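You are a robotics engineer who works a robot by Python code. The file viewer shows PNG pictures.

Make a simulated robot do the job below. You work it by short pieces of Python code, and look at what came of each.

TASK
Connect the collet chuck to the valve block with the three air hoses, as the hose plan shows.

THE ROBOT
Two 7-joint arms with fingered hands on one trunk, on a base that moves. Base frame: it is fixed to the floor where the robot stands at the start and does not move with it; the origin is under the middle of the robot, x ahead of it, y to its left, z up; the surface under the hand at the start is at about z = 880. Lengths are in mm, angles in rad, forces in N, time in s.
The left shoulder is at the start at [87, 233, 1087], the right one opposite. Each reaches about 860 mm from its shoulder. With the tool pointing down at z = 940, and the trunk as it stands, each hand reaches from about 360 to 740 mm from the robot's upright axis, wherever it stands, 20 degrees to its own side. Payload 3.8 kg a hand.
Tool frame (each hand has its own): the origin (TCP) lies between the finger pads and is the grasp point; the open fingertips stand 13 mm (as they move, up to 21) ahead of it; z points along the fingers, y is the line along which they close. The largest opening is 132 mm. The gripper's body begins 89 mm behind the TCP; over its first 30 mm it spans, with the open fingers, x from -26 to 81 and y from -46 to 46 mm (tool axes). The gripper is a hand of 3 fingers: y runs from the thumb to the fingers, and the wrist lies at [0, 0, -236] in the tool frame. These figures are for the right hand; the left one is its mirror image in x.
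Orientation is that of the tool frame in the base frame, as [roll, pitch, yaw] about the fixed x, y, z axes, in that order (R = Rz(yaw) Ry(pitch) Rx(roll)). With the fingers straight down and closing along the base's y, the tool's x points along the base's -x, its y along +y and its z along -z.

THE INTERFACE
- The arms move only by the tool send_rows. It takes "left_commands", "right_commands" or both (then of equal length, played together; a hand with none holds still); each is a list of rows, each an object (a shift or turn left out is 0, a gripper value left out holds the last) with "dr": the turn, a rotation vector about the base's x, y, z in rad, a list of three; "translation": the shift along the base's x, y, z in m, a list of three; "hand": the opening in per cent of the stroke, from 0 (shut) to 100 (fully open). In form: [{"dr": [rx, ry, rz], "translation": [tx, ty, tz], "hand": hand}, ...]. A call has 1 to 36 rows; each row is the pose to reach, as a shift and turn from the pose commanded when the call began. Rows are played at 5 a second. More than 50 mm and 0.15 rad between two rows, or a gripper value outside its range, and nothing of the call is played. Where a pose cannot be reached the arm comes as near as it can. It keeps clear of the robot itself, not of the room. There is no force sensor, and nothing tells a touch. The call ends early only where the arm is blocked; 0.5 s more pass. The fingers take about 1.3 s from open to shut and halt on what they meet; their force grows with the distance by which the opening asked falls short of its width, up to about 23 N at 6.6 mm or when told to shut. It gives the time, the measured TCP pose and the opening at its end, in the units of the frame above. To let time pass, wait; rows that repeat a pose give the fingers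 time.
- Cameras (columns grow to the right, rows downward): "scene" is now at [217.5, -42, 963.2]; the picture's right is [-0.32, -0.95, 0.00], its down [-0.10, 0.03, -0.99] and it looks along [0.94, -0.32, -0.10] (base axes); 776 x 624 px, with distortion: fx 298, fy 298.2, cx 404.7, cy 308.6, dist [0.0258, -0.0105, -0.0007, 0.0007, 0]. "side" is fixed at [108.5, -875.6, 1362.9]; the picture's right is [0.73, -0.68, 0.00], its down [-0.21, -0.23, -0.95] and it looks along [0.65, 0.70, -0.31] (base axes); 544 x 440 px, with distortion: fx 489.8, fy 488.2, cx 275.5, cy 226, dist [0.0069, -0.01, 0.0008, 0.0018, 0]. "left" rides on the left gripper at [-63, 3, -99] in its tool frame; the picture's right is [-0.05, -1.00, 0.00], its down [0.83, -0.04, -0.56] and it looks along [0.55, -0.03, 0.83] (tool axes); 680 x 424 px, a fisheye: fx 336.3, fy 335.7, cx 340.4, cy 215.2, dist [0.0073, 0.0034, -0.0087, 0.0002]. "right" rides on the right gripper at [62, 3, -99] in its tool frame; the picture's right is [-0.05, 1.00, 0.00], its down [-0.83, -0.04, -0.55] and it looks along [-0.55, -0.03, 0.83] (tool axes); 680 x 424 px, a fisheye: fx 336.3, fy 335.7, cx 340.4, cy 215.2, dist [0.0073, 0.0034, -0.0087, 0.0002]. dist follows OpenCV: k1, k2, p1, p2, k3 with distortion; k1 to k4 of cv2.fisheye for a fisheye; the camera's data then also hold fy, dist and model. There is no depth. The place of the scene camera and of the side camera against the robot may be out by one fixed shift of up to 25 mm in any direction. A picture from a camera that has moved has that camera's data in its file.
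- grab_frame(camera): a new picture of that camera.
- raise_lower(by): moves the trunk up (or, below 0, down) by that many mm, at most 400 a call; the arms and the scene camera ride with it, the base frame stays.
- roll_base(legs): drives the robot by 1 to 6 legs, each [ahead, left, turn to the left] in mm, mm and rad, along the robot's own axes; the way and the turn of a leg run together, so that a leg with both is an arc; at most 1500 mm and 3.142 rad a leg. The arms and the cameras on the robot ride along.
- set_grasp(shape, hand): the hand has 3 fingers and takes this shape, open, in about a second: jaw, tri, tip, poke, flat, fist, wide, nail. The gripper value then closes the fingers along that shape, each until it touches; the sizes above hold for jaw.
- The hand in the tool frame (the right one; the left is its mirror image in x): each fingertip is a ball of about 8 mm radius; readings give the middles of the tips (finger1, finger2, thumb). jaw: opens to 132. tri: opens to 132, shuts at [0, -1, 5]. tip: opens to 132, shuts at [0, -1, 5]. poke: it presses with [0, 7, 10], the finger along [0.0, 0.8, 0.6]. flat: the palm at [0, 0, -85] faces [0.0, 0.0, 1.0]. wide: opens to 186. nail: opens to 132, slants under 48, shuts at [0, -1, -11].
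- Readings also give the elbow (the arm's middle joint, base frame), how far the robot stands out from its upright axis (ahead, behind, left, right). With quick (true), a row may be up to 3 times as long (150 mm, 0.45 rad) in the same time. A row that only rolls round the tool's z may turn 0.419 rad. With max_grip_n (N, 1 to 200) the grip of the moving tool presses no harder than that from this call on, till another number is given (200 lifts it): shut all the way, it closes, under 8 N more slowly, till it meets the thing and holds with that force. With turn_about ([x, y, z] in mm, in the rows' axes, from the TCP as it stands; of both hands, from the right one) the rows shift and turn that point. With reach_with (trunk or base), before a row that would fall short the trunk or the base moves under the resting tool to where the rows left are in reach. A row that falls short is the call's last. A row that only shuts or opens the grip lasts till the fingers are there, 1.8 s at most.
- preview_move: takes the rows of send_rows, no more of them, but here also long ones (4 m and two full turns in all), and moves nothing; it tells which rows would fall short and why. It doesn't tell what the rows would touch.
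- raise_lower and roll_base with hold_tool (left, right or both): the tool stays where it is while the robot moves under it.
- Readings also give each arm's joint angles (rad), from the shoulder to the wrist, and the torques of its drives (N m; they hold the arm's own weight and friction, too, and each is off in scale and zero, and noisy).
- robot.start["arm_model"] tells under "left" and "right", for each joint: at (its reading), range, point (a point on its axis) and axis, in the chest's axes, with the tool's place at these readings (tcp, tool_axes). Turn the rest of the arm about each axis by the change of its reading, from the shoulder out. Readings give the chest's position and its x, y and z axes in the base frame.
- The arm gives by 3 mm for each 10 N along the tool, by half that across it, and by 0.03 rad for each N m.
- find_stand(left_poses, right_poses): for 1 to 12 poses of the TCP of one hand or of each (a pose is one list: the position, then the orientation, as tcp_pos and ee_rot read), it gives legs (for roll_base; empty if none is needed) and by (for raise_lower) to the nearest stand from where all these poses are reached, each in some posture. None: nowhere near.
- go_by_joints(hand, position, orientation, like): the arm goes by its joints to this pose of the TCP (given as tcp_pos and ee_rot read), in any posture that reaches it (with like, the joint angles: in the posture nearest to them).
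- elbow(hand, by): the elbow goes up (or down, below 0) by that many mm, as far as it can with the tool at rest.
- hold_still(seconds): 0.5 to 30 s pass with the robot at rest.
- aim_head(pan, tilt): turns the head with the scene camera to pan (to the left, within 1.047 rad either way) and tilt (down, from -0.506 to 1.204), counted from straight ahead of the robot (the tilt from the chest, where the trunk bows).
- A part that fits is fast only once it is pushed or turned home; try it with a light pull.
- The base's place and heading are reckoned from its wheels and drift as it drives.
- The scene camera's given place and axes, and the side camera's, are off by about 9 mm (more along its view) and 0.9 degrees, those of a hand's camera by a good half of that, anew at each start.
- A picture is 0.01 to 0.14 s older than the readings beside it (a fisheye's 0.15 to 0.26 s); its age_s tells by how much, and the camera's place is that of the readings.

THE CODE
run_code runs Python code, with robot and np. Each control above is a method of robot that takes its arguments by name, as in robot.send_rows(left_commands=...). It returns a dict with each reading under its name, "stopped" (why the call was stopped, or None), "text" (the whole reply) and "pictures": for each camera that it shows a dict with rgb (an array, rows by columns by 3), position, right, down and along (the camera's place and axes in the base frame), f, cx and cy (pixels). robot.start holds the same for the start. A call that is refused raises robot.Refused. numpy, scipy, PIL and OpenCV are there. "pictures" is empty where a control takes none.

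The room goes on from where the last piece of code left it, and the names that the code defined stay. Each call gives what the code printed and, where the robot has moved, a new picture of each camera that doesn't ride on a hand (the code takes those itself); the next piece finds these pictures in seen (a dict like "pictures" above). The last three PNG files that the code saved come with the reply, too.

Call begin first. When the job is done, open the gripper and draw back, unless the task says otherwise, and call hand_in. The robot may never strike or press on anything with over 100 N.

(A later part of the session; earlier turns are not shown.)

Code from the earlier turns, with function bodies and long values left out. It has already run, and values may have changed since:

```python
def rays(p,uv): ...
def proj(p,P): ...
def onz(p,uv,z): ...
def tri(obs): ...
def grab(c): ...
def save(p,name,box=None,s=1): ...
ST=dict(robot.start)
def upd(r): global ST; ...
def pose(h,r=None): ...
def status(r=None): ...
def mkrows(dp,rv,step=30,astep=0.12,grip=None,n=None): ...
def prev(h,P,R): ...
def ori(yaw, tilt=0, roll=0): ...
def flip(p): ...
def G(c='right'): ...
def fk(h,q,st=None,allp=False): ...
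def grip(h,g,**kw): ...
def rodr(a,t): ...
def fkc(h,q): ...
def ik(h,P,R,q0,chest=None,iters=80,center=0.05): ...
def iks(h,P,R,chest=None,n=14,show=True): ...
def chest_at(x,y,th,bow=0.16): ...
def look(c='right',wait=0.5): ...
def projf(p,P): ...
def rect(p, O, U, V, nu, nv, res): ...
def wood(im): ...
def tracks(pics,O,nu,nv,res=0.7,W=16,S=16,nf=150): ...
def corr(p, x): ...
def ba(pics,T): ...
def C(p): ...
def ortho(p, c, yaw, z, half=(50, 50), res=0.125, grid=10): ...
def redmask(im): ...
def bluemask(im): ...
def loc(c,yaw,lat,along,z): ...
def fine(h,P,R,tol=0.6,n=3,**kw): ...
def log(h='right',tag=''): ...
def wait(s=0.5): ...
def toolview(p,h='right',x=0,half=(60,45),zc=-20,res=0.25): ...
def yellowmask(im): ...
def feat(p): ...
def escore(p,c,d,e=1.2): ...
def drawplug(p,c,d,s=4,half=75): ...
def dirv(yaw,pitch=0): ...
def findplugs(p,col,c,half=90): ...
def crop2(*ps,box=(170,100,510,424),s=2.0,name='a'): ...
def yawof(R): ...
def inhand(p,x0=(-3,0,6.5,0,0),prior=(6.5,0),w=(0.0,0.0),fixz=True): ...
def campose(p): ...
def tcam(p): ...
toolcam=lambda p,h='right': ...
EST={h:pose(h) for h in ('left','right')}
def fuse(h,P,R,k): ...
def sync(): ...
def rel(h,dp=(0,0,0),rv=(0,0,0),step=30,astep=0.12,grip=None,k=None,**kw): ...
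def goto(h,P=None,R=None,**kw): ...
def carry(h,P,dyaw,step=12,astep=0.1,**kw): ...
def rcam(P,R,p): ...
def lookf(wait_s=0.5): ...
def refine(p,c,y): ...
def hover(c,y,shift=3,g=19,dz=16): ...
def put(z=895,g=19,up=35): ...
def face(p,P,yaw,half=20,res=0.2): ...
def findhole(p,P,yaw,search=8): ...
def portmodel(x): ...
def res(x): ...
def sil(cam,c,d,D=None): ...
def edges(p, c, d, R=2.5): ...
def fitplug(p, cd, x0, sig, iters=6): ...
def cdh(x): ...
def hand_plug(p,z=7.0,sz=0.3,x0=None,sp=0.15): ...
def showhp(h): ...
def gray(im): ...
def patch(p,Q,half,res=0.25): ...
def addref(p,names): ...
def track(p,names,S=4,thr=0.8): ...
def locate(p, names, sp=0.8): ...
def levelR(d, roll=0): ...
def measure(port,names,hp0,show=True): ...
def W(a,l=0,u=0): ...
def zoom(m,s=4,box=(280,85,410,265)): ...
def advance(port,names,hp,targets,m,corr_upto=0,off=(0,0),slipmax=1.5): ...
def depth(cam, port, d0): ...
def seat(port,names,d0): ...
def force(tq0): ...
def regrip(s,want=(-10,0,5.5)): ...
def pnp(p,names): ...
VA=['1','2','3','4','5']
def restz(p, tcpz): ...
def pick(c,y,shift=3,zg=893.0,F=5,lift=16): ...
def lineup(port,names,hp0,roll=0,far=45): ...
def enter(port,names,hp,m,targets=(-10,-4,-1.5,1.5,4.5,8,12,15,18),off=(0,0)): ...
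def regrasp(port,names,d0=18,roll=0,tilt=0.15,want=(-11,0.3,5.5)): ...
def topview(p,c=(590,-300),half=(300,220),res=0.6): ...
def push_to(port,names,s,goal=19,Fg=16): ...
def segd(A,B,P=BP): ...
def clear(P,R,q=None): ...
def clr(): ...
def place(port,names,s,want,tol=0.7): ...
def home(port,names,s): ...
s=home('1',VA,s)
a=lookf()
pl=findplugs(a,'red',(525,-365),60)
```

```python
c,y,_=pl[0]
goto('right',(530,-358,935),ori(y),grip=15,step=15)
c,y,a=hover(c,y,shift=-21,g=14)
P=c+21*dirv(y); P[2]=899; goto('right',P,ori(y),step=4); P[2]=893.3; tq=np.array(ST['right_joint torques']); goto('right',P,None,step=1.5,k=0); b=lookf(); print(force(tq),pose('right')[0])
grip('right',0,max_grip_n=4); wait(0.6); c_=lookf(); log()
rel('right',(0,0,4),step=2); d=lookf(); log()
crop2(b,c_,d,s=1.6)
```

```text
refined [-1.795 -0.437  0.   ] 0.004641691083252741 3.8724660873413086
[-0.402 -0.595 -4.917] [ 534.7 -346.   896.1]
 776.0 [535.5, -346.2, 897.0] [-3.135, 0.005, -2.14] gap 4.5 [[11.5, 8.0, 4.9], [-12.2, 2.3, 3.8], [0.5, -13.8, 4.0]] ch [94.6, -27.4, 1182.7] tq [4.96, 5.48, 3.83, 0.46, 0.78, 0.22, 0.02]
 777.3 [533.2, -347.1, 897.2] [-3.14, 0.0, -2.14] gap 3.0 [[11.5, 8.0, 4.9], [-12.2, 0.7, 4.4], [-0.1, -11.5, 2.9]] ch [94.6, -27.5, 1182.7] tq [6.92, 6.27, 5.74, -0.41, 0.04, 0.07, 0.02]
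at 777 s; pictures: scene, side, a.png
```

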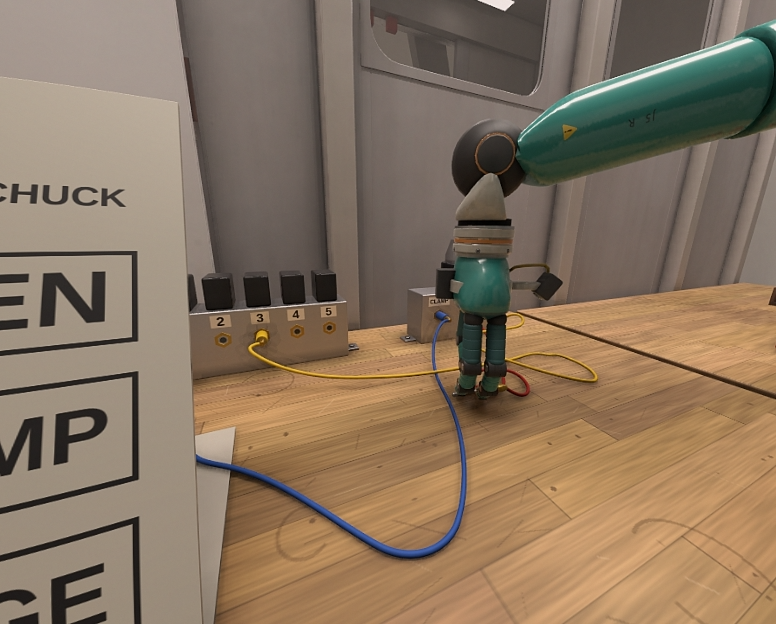

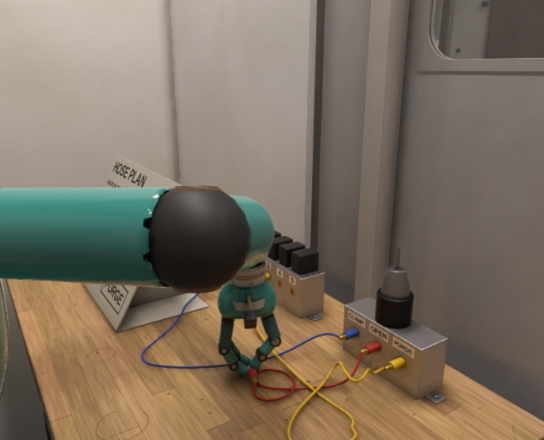

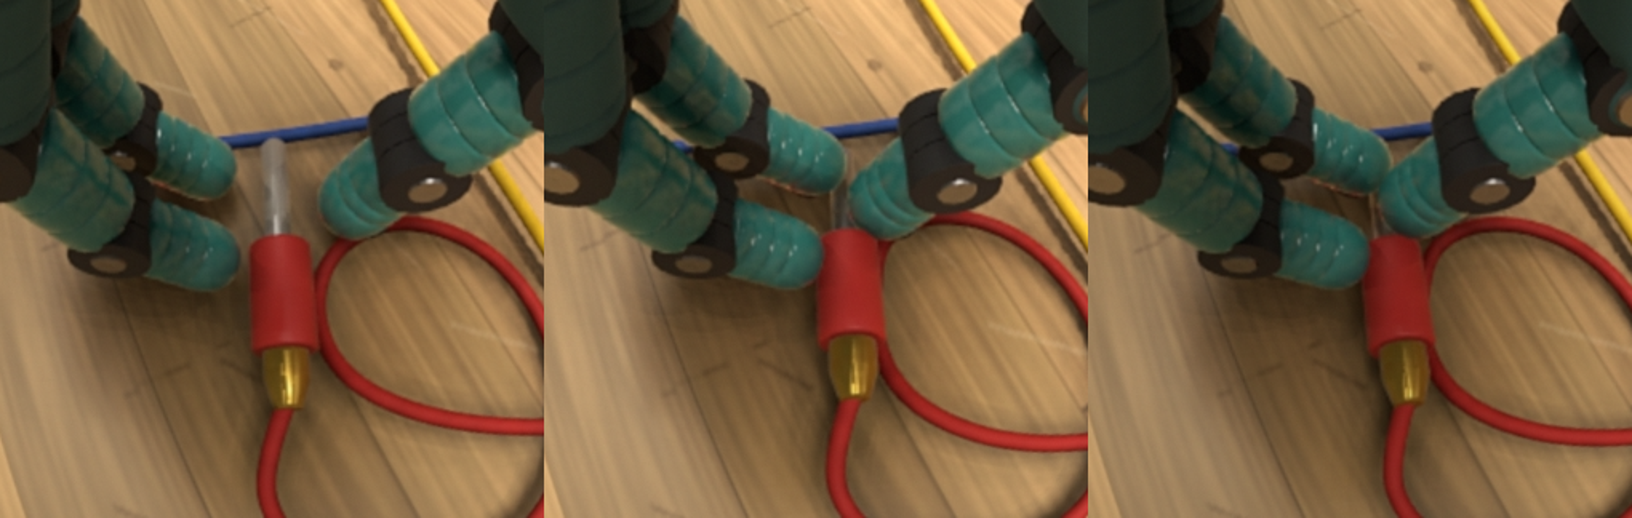

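```python
grip('right',14); 
rel('right',-dirv(y)*4+[0,0,-1.5],step=1.5,k=0)
lf=dirv(y+np.pi/2)
rel('right',lf*16,step=2,k=0); b=lookf()
rel('right',lf*18-dirv(y)*6,(0,0,0.25),step=2,astep=0.03,k=0); c_=lookf()
rel('right',(0,0,35),step=8,grip=50); d=lookf()
crop2(b,c_,d,s=1.6); pl=findplugs(d,'red',(505,-355),60); print(pl)
```

```text
[(array([ 508.325, -363.016,  886.5  ]), np.float64(1.5405065054782483), np.float64(4.021020412445068))]
at 787 s; pictures: scene, side, a.png
```

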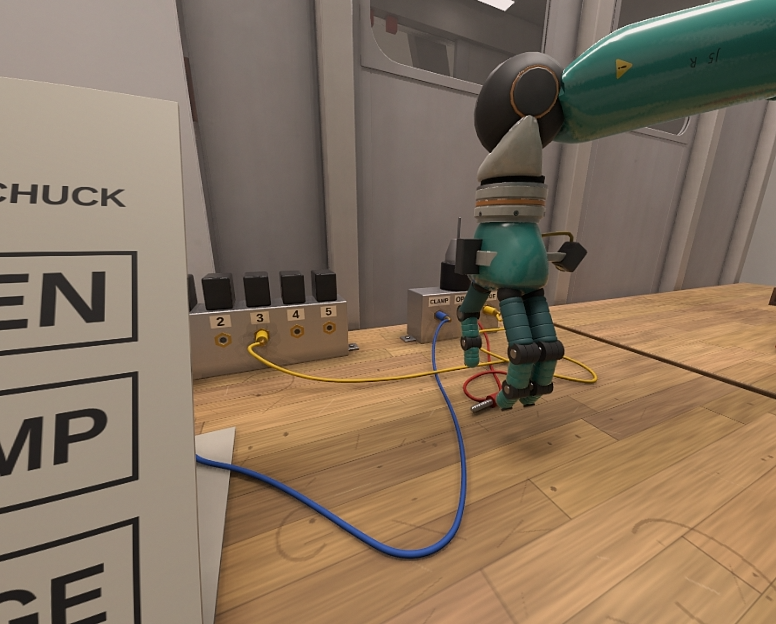

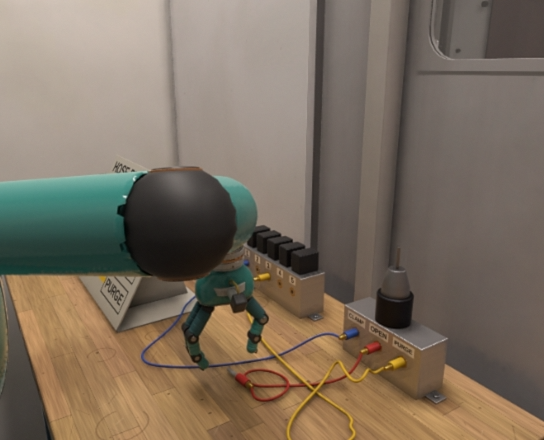

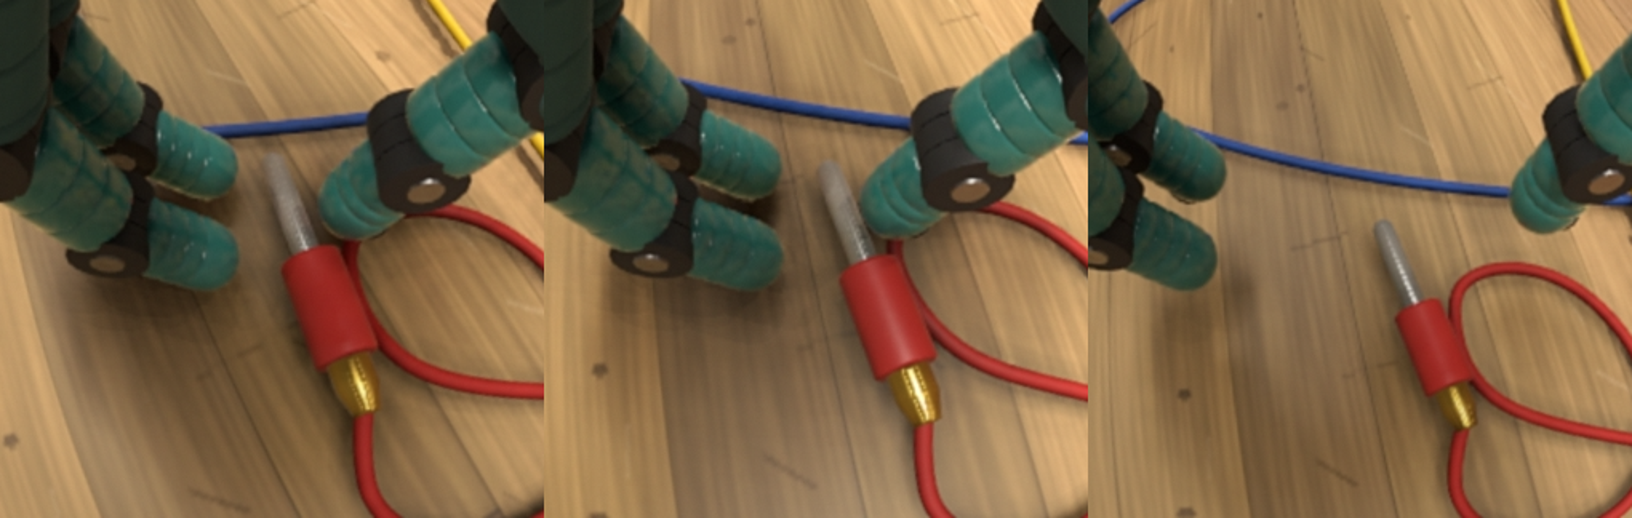

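```python
c,y,_=pl[0]
c,y,a=hover(c,y,shift=2,g=25)
ps,hp0=pick(c,y,shift=2); crop2(*ps,s=1.6)
```

```text
refined [-0.084  0.064  0.   ] -0.00025287472176205306 3.96342134475708
F [-0.7  1.  -2.5]
tcp z [894.8 894.8 894.8 894.5] in-hand z 7.94
plug c [ 0.43 -0.36  7.95] yaw -0.054 pitch -0.000 tip [-41.21  -2.59   7.95] e 0.19
gap 6.2 [[12.3, 13.0, 6.0], [-12.1, 11.8, 6.8], [-0.4, -13.7, 5.0]]
plug c [ 0.49 -0.12  8.12] yaw -0.056 pitch 0.005 tip [-41.15  -2.44   7.91] e 0.44
at 794 s; pictures: scene, side, a.png
```

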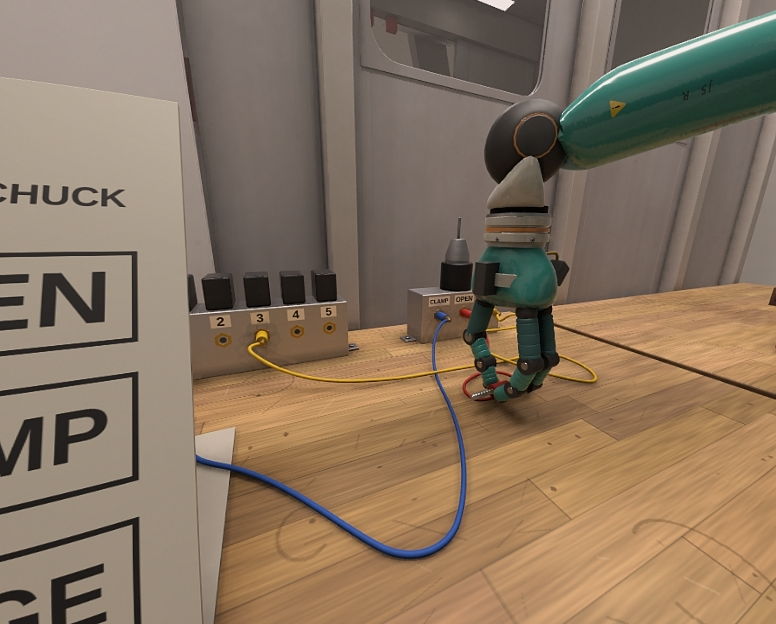

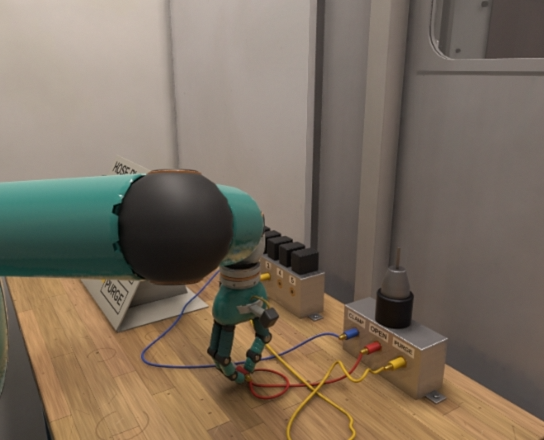

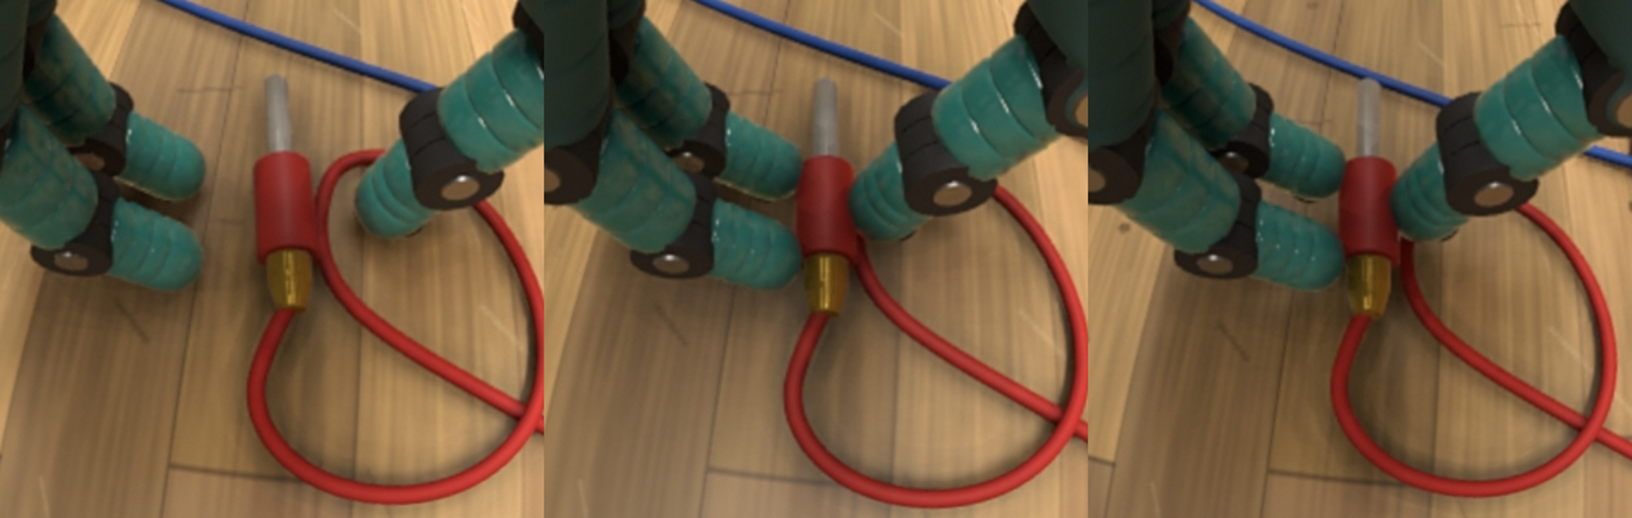

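```python
rel('right',(0,0,30),step=6)
carry('right',(455,-385,935),1.0,step=8,astep=0.08); a=lookf()
carry('right',(415,-385,920),3.25-yawof(EST['right'][1])%(2*np.pi),step=8,astep=0.08); b=lookf(); log(); status()
crop2(a,b,box=(100,60,580,424),s=1.6)
```

```text
802.2 [414.0, -384.9, 919.7] [3.141, -0.001, 0.102] gap 6.2 [[12.3, 13.0, 6.0], [-12.1, 11.8, 6.8], [-0.4, -13.7, 5.0]] ch [94.6, -27.6, 1182.7] tq [4.03, 7.02, 4.76, -0.47, 0.06, -0.01, 0.04]
left [287.0, 363.3, 1089.7] [3.139, -0.003, -3.037] gap 39.5 jaw q [1.25, 2.25, -0.843, 2.443, -0.986, 1.475, -0.969] elb [13.2, 484.0, 1336.5]
right [414.0, -384.9, 919.7] [3.141, -0.001, 0.102] gap 6.2 jaw q [0.974, 1.93, -1.161, 2.384, -1.552, 1.119, -0.82] elb [216.1, -566.4, 1284.2]
t 802.2 base [109.8, -25.1, 0.1] trunk [-479.0, 3.0] out [351.0, 280.0, 598.0, 625.0] chest [94.6, -27.6, 1182.7] [0.9865, 0.102, -0.1283]
at 802 s; pictures: scene, side, a.png
```

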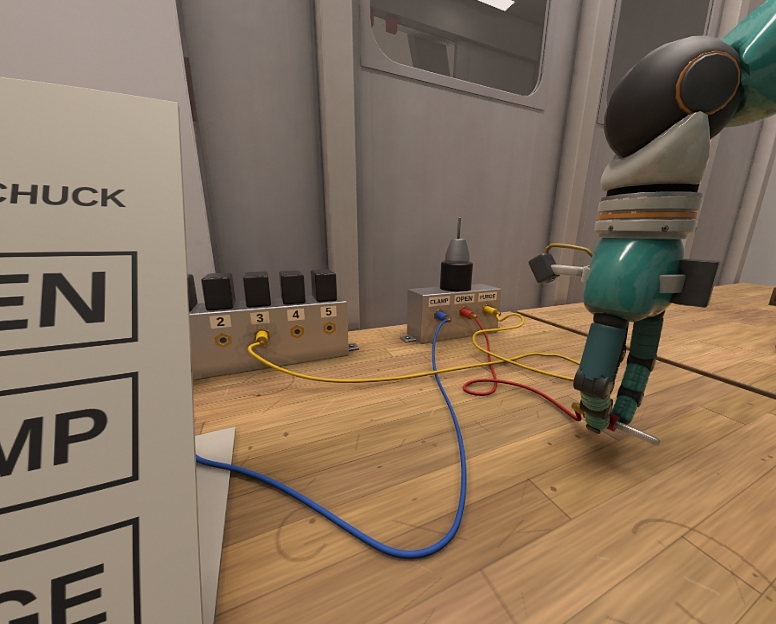

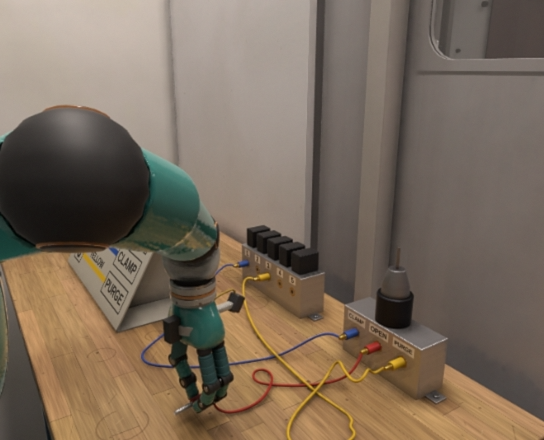

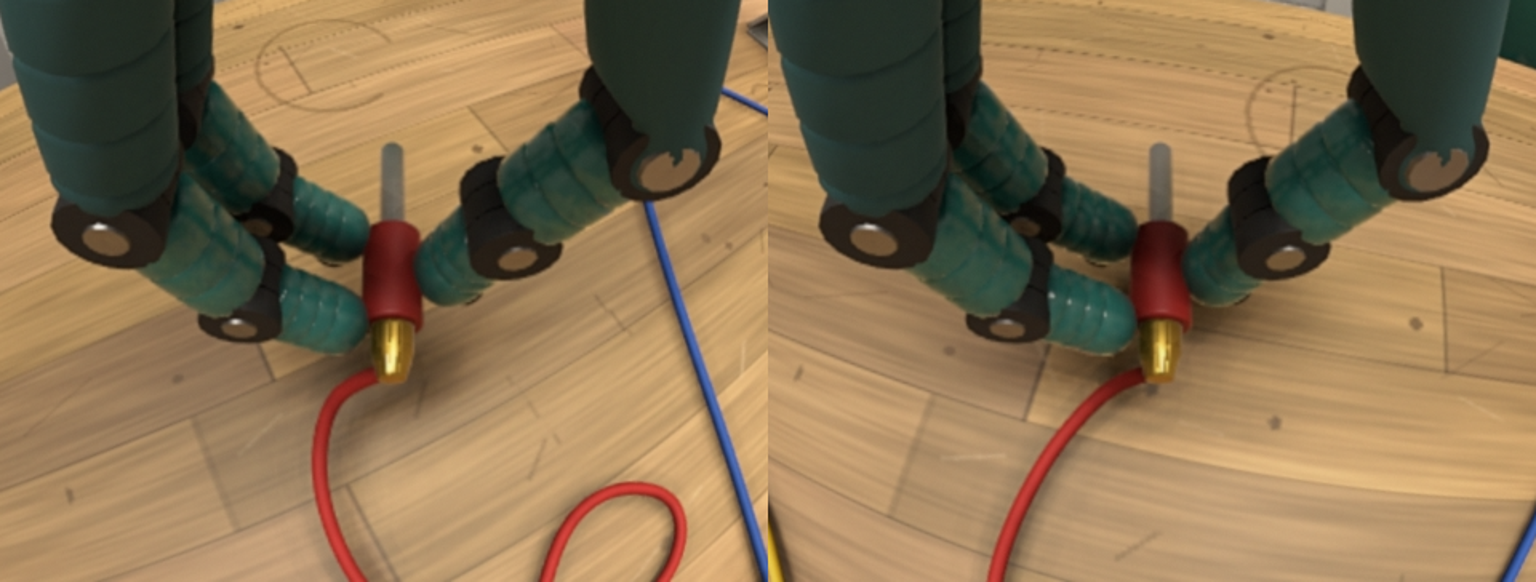

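```python
carry('right',(450,-390,1000),0.6,step=8,astep=0.08); wait(); s1=grab('scene')
carry('right',(470,-400,1070),0.9,step=8,astep=0.08); wait(); s2=grab('scene'); log(); status()
save(np.hstack([s1['rgb'][150:450,400:700],s2['rgb'][150:450,400:700]]),'a',s=2.5)
```

```text
808.8 [471.9, -400.0, 1069.1] [-3.14, 0.0, 1.605] gap 6.2 [[12.3, 13.0, 6.0], [-12.1, 11.8, 6.8], [-0.4, -13.7, 5.0]] ch [94.6, -27.6, 1182.7] tq [4.54, 5.39, 5.76, -1.63, 0.08, -0.02, 0.04]
left [287.0, 363.3, 1089.7] [3.139, -0.003, -3.037] gap 39.5 jaw q [1.25, 2.25, -0.843, 2.443, -0.986, 1.477, -0.969] elb [13.2, 484.0, 1336.5]
right [471.9, -400.0, 1069.1] [-3.14, 0.0, 1.605] gap 6.2 jaw q [1.194, 1.911, -0.88, 2.098, -1.201, 1.573, -2.513] elb [223.0, -561.6, 1294.5]
t 808.8 base [109.8, -25.1, 0.1] trunk [-480.0, 1.0] out [375.0, 280.0, 598.0, 620.0] chest [94.6, -27.6, 1182.7] [0.9865, 0.102, -0.1283]
at 809 s; pictures: scene, side, a.png
```

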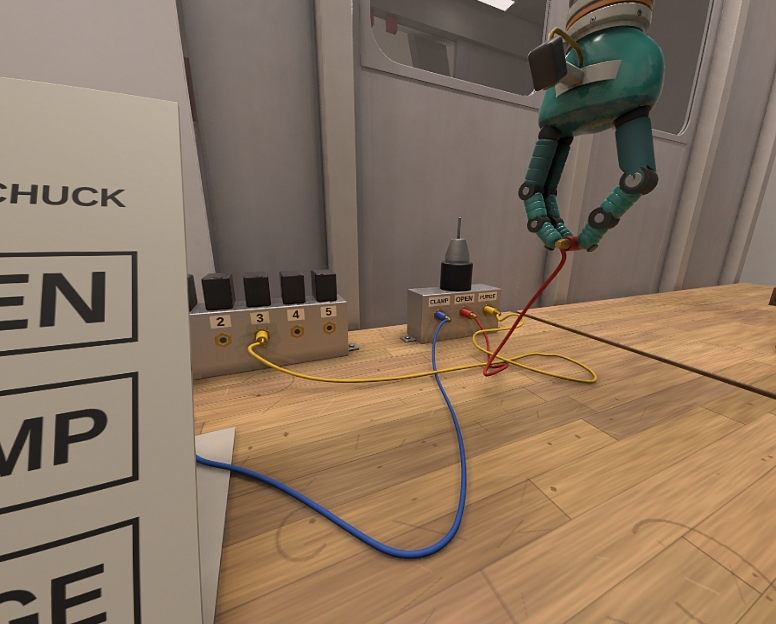

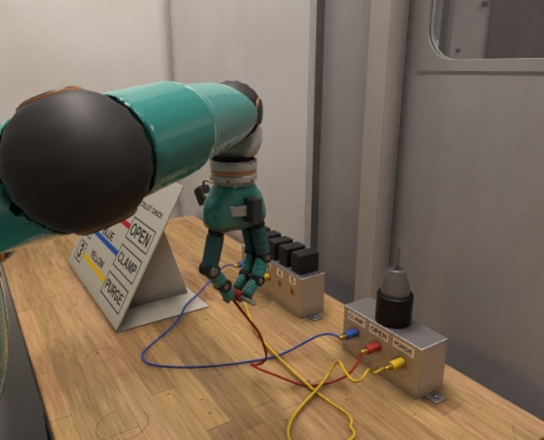

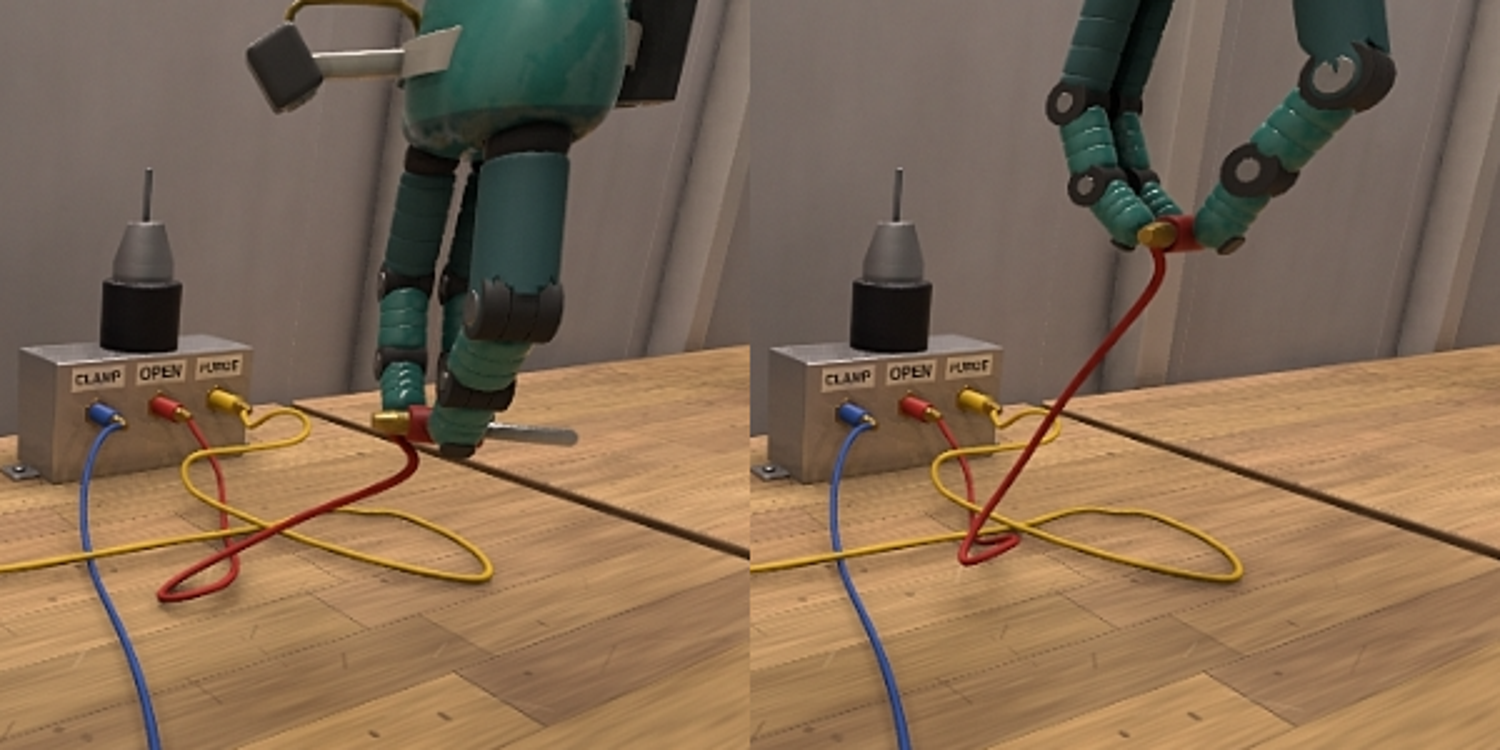

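```python
carry('right',(500,-300,1010),0.5,step=8,astep=0.08); wait(); s1=grab('scene'); print(ST['right_joint angles'])
carry('right',(535,-240,935),0.3,step=8,astep=0.08); a=lookf(); status(); save(a,'a',s=1.3)
```

```text
[1.208, 1.532, -0.895, 2.147, -1.4, 1.6, -2.649]
left [287.0, 363.4, 1089.8] [3.139, -0.001, -3.036] gap 39.5 jaw q [1.25, 2.25, -0.843, 2.443, -0.986, 1.477, -0.969] elb [13.2, 484.0, 1336.5]
right [535.1, -239.4, 933.6] [-3.137, 0.002, 2.408] gap 6.2 jaw q [1.199, 1.258, -1.031, 2.037, -1.614, 1.55, -2.843] elb [382.9, -495.6, 1180.1]
t 816.2 base [109.8, -25.1, 0.1] trunk [-480.0, 1.0] out [452.0, 280.0, 598.0, 560.0] chest [94.6, -27.6, 1182.7] [0.9864, 0.102, -0.1287]
at 816 s; pictures: scene, side, a.png
```

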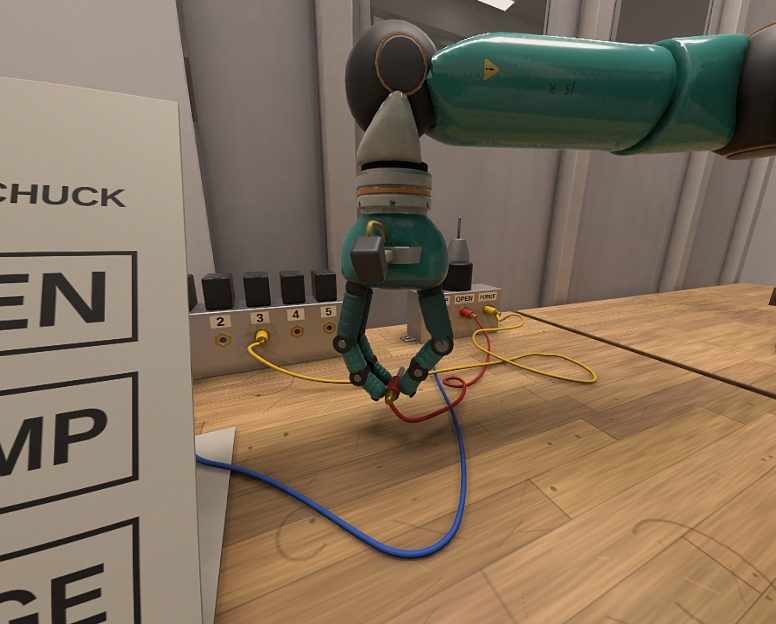

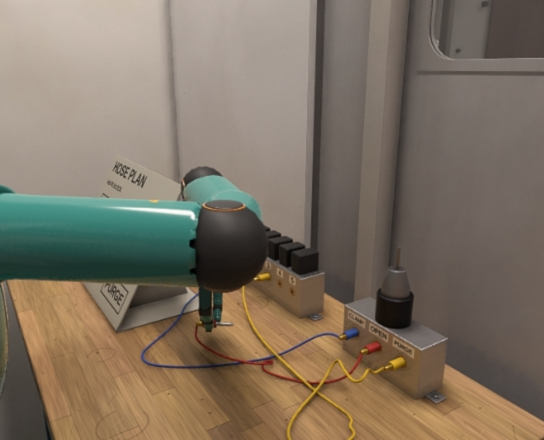

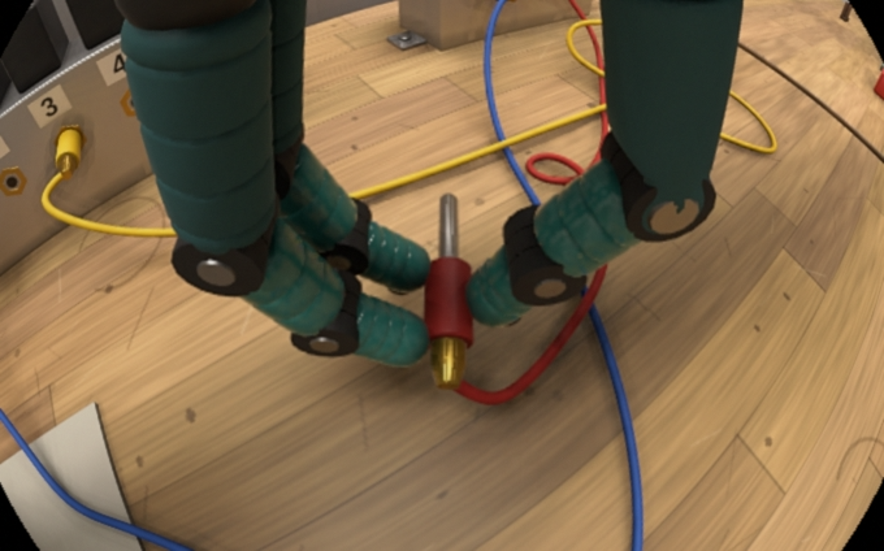

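```python
carry('right',(545,-235,915),0.08,step=8,astep=0.08); put(z=895.5,up=45)
carry('right',(550,-260,960),2.5-yawof(EST['right'][1])%(2*np.pi),step=20,astep=0.14,grip=60)
a=lookf(); pl=findplugs(a,'red',(545,-238),50); print(pl); save(a,'a',s=1.3); save(ortho(a,(555,-300),0,883,(150,100),0.3,20),'b'); status()
```

```text
[(array([ 542.926, -236.216,  886.5  ]), np.float64(-0.6734887015917081), np.float64(4.1211748123168945))]
left [287.0, 363.3, 1089.7] [3.139, -0.001, -3.037] gap 39.5 jaw q [1.251, 2.251, -0.843, 2.443, -0.984, 1.477, -0.97] elb [13.2, 484.0, 1336.5]
right [550.2, -261.2, 961.8] [3.14, 0.0, -0.641] gap 78.2 jaw q [1.201, 1.297, -0.963, 1.979, -1.567, 1.597, 0.119] elb [374.6, -501.0, 1185.8]
t 828.1 base [109.8, -25.1, 0.1] trunk [-480.0, 1.0] out [481.0, 280.0, 598.0, 568.0] chest [94.9, -27.6, 1182.5] [0.9862, 0.102, -0.13]
at 828 s; pictures: scene, side, a.png, b.png
```

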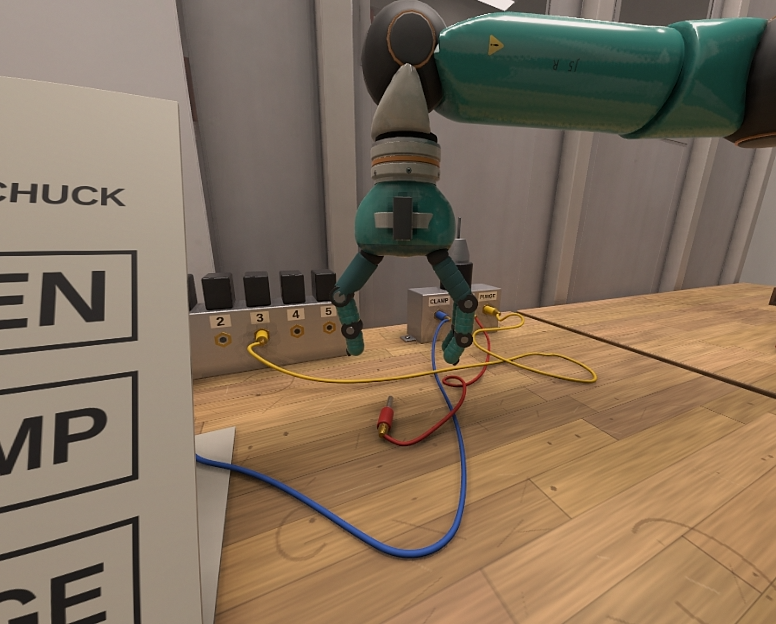

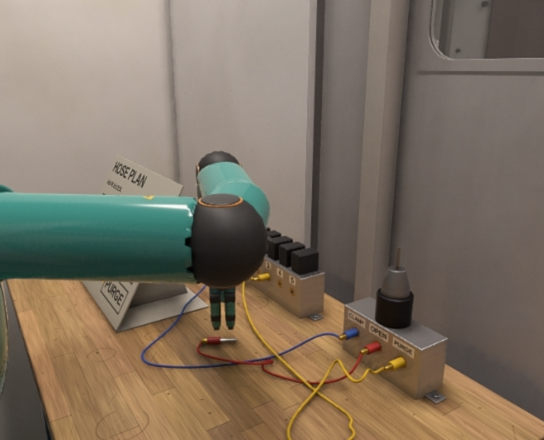

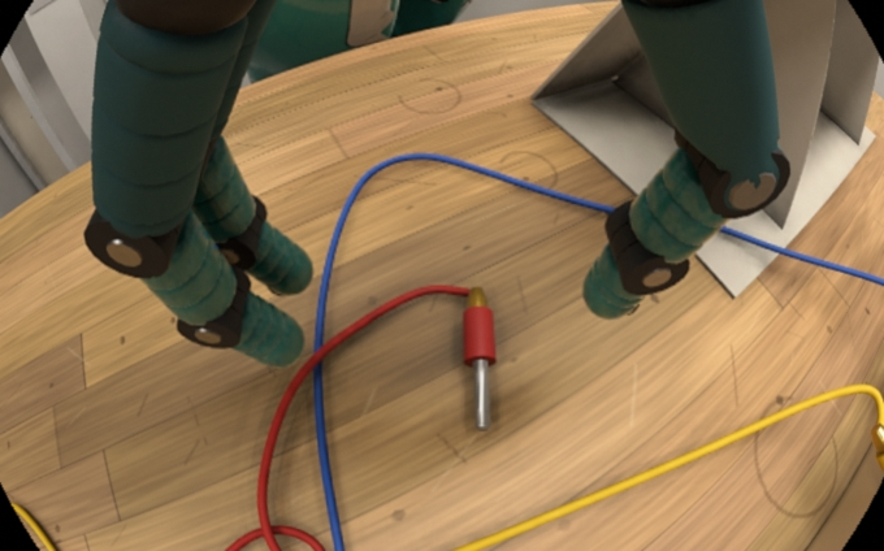

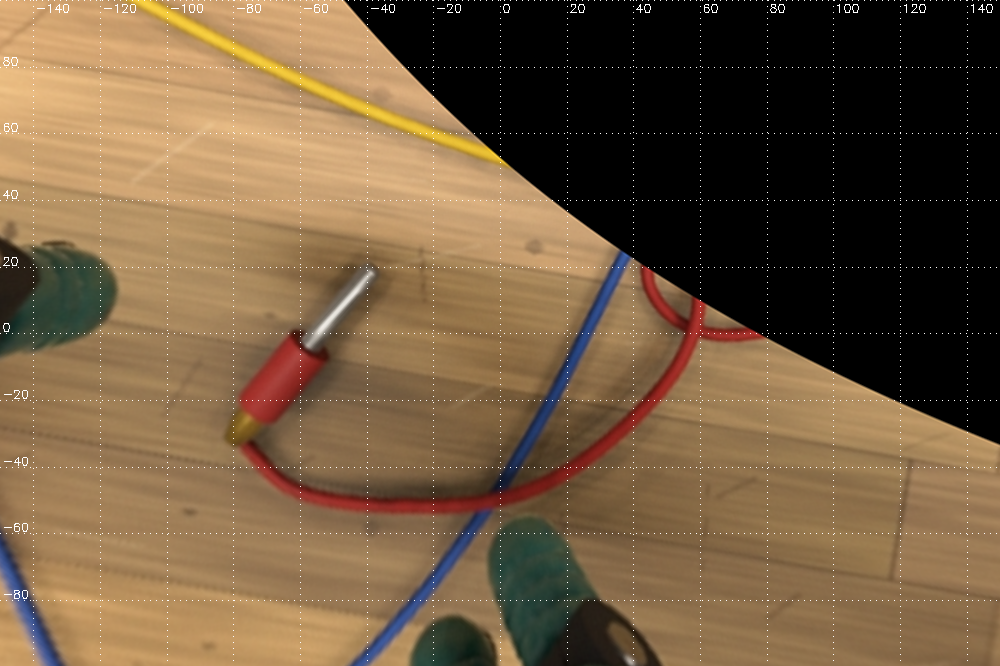

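```python
c,y,_=pl[0]; yh=y+np.pi
P=c.copy(); P[2]=909; goto('right',P,ori(yh),step=12,grip=18); a=lookf(); c,y,sc=refine(a,c,y); yh=y+np.pi; print(c,y,sc)
P=c.copy(); P[2]=899; goto('right',P,ori(yh),step=4); P[2]=893; goto('right',P,None,step=1.5,k=0)
grip('right',0,max_grip_n=5); wait(0.6); b=lookf(); rel('right',(0,0,16),step=5); c_=lookf(); log()
crop2(b,c_,s=1.6,name='b')
if ST['right_finger_gap']>5:
    carry('right',(515,-290,1000),0.8,step=8,astep=0.08)
    carry('right',(500,-330,1075),1.4,step=8,astep=0.08); wait(); log(); print(ST['right_joint angles'])
    s1=grab('scene'); save(s1,'a',(380,150,680,450),3)
```

```text
[ 542.739 -236.927  886.5  ] -0.6824271769878649 3.4298315048217773
 835.6 [542.2, -237.7, 908.0] [3.139, 0.002, -0.686] gap 11.5 [[12.3, 12.2, 5.3], [-12.0, 12.7, 4.9], [-0.1, -13.8, 4.2]] ch [94.8, -27.6, 1182.5] tq [8.74, 5.34, 6.27, 0.28, 0.02, -0.04, -0.02]
 843.3 [499.8, -331.0, 1075.4] [-3.141, -0.001, 1.514] gap 11.6 [[12.3, 12.2, 5.3], [-12.0, 12.7, 4.9], [-0.1, -13.8, 4.2]] ch [95.2, -29.8, 1183.7] tq [6.42, 6.11, 5.88, -1.15, 0.08, -0.03, 0.04]
[1.206, 1.607, -0.73, 2.068, -1.279, 1.745, -2.162]
at 843 s; pictures: scene, side, b.png, a.png
```

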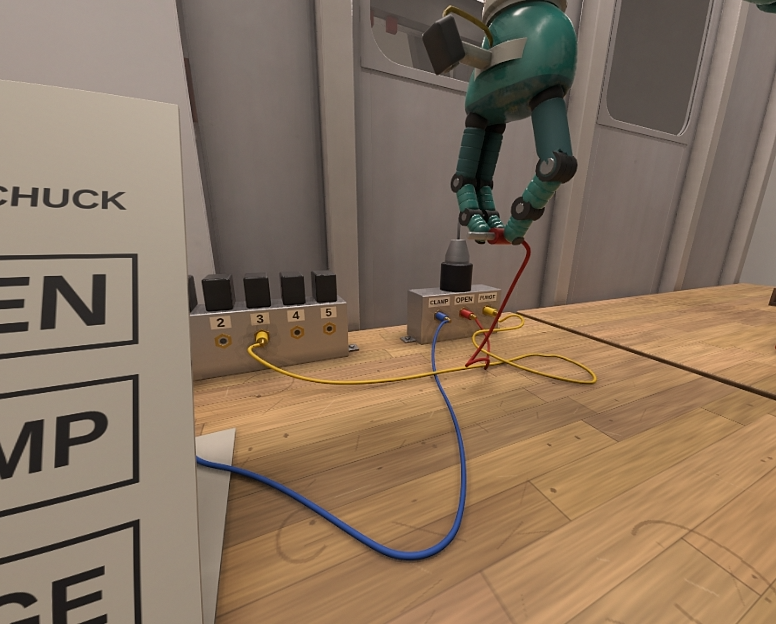

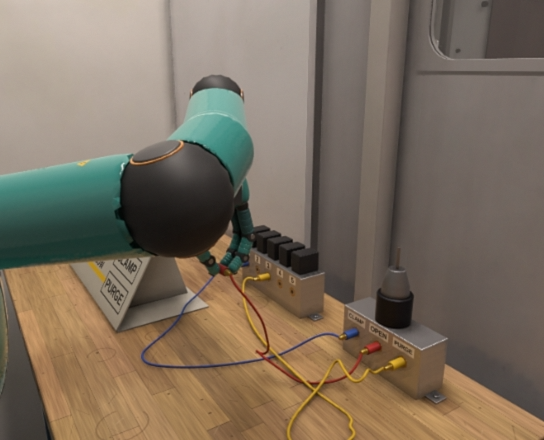

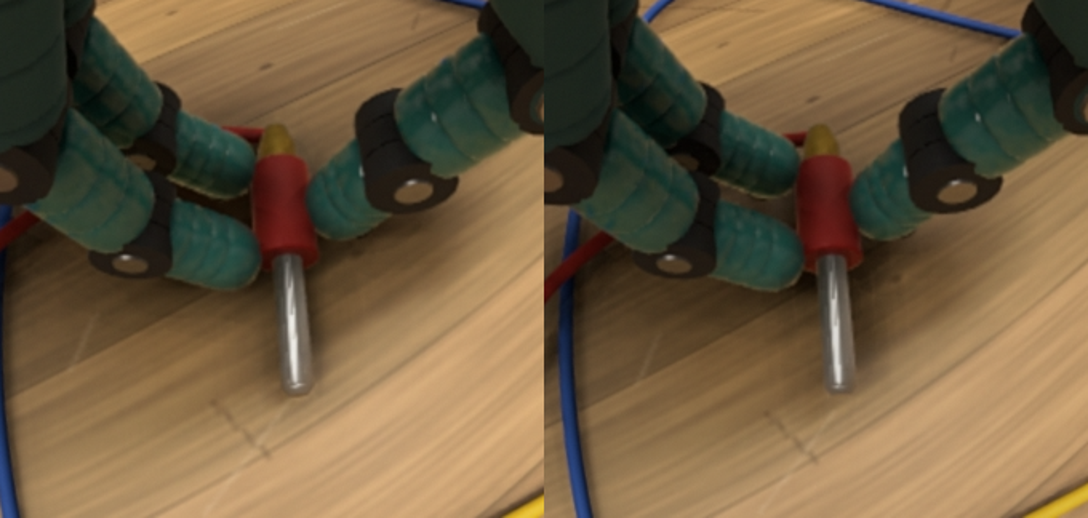

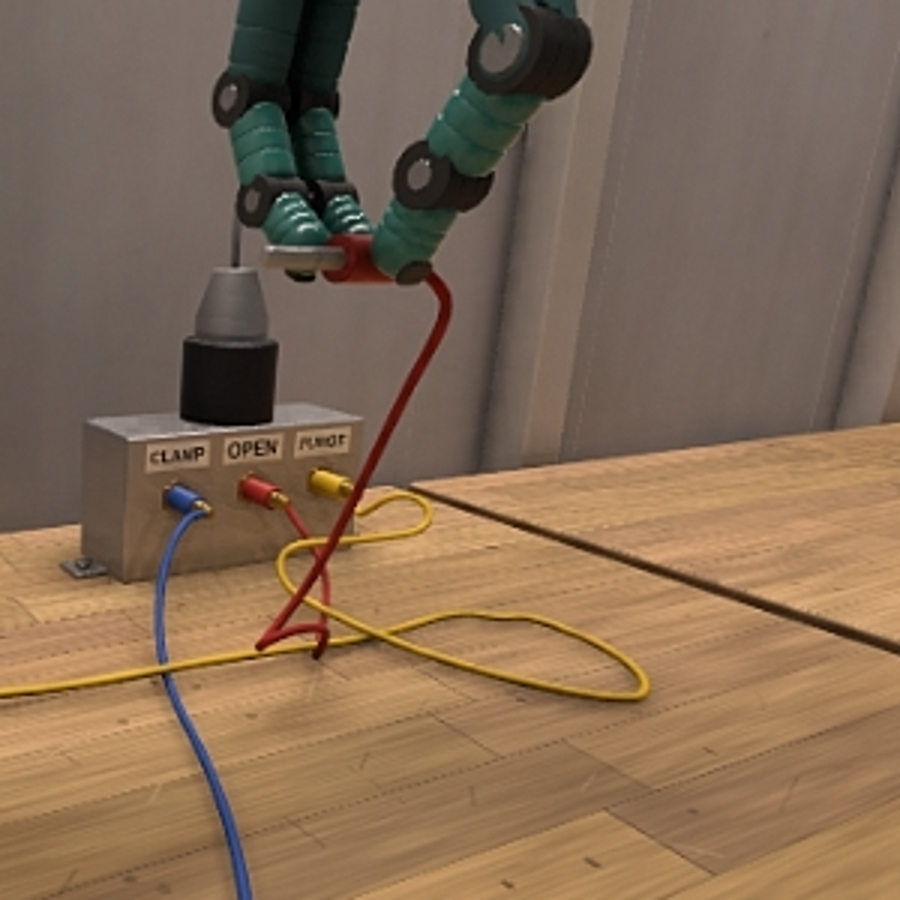

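```python
carry('right',(545,-255,990),0,step=8)
carry('right',(560,-245,925),-0.3,step=8,astep=0.08); wait(); s1=grab('scene')
carry('right',(570,-215,912),np.pi+0.1-yawof(EST['right'][1])%(2*np.pi),step=8,astep=0.08); wait(); s2=grab('scene'); log(); clr()
save(np.hstack([s1['rgb'][270:470,300:600],s2['rgb'][270:470,300:600]]),'b',s=2.5)
put(z=895.5,up=45)
carry('right',(560,-250,960),0,step=15)
carry('right',(555,-240,955),0.1-yawof(EST['right'][1])%(2*np.pi),step=20,astep=0.14,grip=60)
a=lookf(); pl=findplugs(a,'red',(570,-215),50); print(pl); save(a,'a',s=1.3); status()
```

```text
853.3 [569.9, -215.1, 913.4] [-3.138, -0.001, 0.096] gap 11.6 [[12.3, 12.2, 5.3], [-12.0, 12.7, 4.9], [0.0, -15.1, 3.8]] ch [95.9, -29.1, 1181.3] tq [9.59, 6.14, 6.51, 0.52, 0.06, -0.05, -0.01]
clear {'e': 0, 'm': 0, 'q4': np.float64(1.88), 'fore': 59, 'hand': 60, 'cam': 100, 'upper': 312} elb [405.3, -467.5, 1138.4] q [1.143, 1.087, -0.956, 1.878, -1.714, 1.616, -0.574]
[(array([ 568.982, -210.317,  886.5  ]), np.float64(0.6230780030615697), np.float64(4.090540409088135))]
left [287.0, 363.3, 1089.7] [3.139, -0.003, -3.037] gap 39.5 jaw q [1.25, 2.25, -0.843, 2.443, -0.986, 1.475, -0.969] elb [14.6, 482.6, 1340.3]
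right [556.2, -240.0, 956.0] [-3.136, 0.003, -3.043] gap 77.4 jaw q [1.126, 1.178, -0.843, 1.955, -1.642, 1.7, 2.555] elb [392.8, -488.2, 1153.4]
t 865.1 base [109.8, -25.1, 0.1] trunk [-480.0, 1.0] out [469.0, 280.0, 598.0, 557.0] chest [95.7, -29.1, 1181.5] [0.9864, 0.102, -0.1288]
at 865 s; pictures: scene, side, b.png, a.png
```

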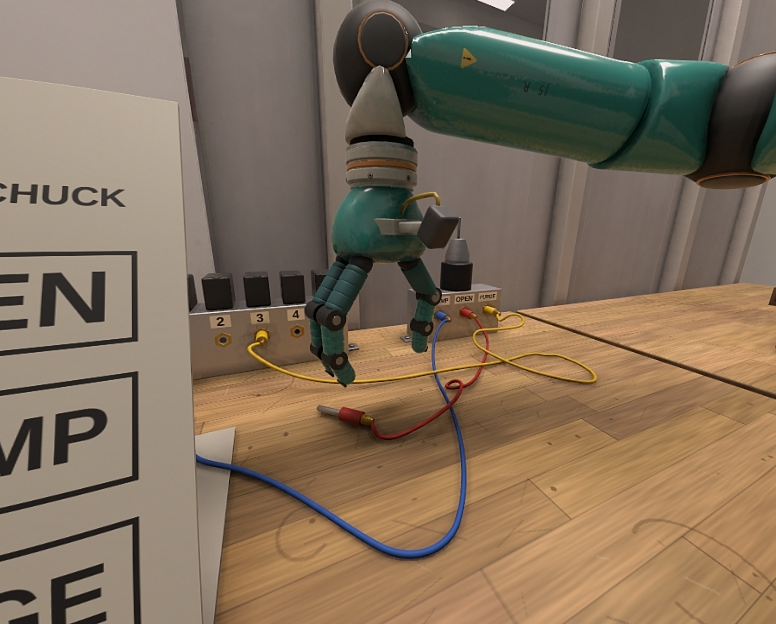

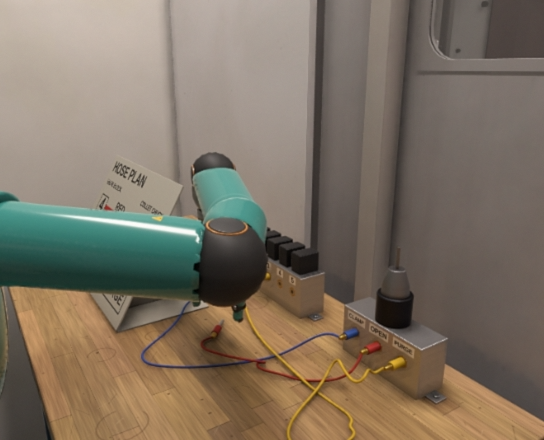

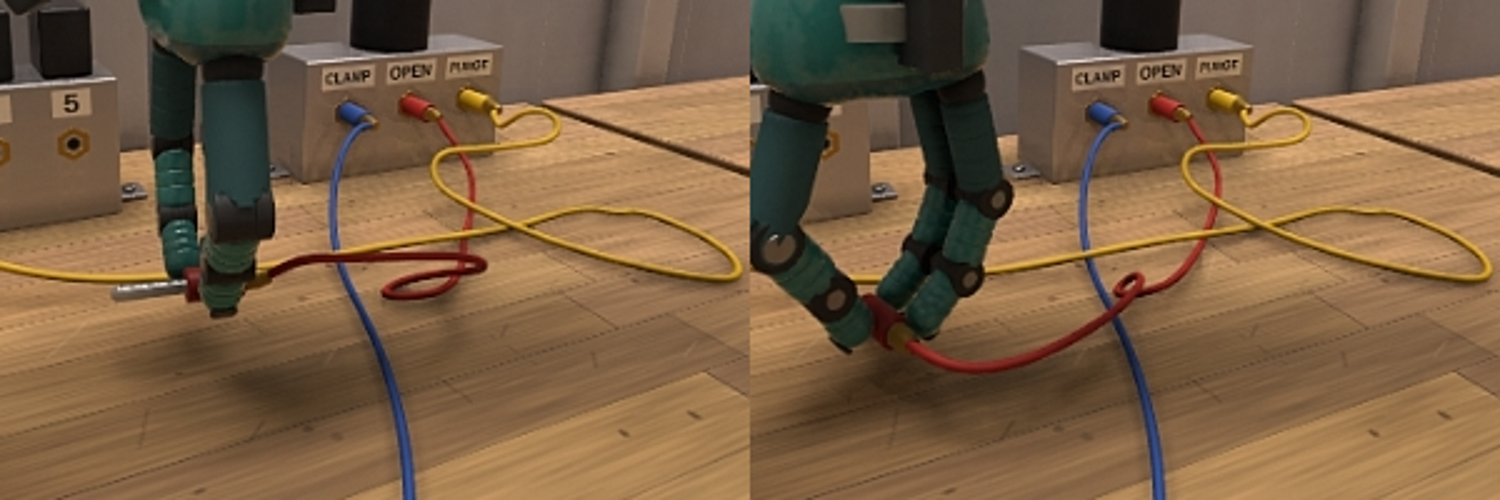

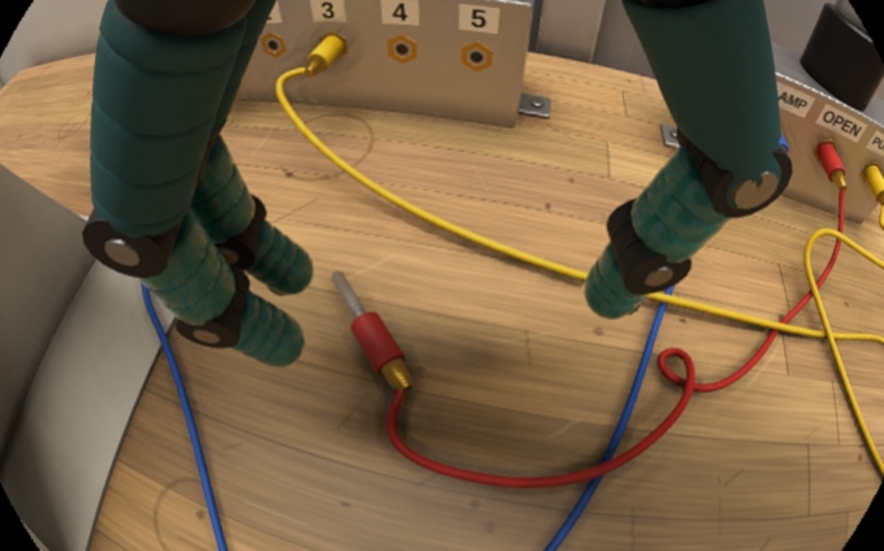

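```python
c,y,_=pl[0]
upd(robot.elbow(hand='right',by=60)); sync()
goto('right',(560,-220,930),ori(y),step=15,grip=18)
c,y,a=hover(c,y,shift=3,g=18)
ps,hp0=pick(c,y,shift=3); crop2(*ps,s=1.6,name='c')
if ST['right_finger_gap']>5:
    ims=[]
    carry('right',(530,-280,990),0.9,step=8,astep=0.08)
    for P,dy in [((500,-310,1075),1.2),((490,-305,1090),1.2),((490,-305,1090),1.2)]:
        carry('right',P,dy,step=8,astep=0.08); wait(); ims.append(grab('scene')['rgb'][190:420,400:600]); print(ST['right_finger_gap'],ST['right_joint angles'])
    save(np.hstack(ims),'a',s=2.7)
```

```text
refined [-0.933 -0.543  0.   ] 0.001431385815990005 3.7955923080444336
F [-0.2 -0.9 -3.5]
tcp z [893.9 895.6 893.6 894.6] in-hand z 7.71
plug c [-2.75 -0.34  7.71] yaw -0.069 pitch -0.003 tip [-44.35  -3.21   7.82] e 0.28
gap 8.8 [[11.8, 12.0, 4.5], [-11.6, 12.2, 4.5], [0.1, -14.5, 4.2]]
plug c [-2.93 -0.56  7.84] yaw -0.077 pitch 0.021 tip [-44.5   -3.75   6.97] e 0.25
8.3 [1.447, 1.606, -1.018, 2.093, -1.258, 1.656, -0.187]
8.4 [1.473, 1.628, -0.935, 2.128, -1.206, 1.714, -1.344]
0.1 [1.381, 1.602, -0.838, 2.122, -1.223, 1.742, -2.534]
at 890 s; pictures: scene, side, c.png, a.png
```

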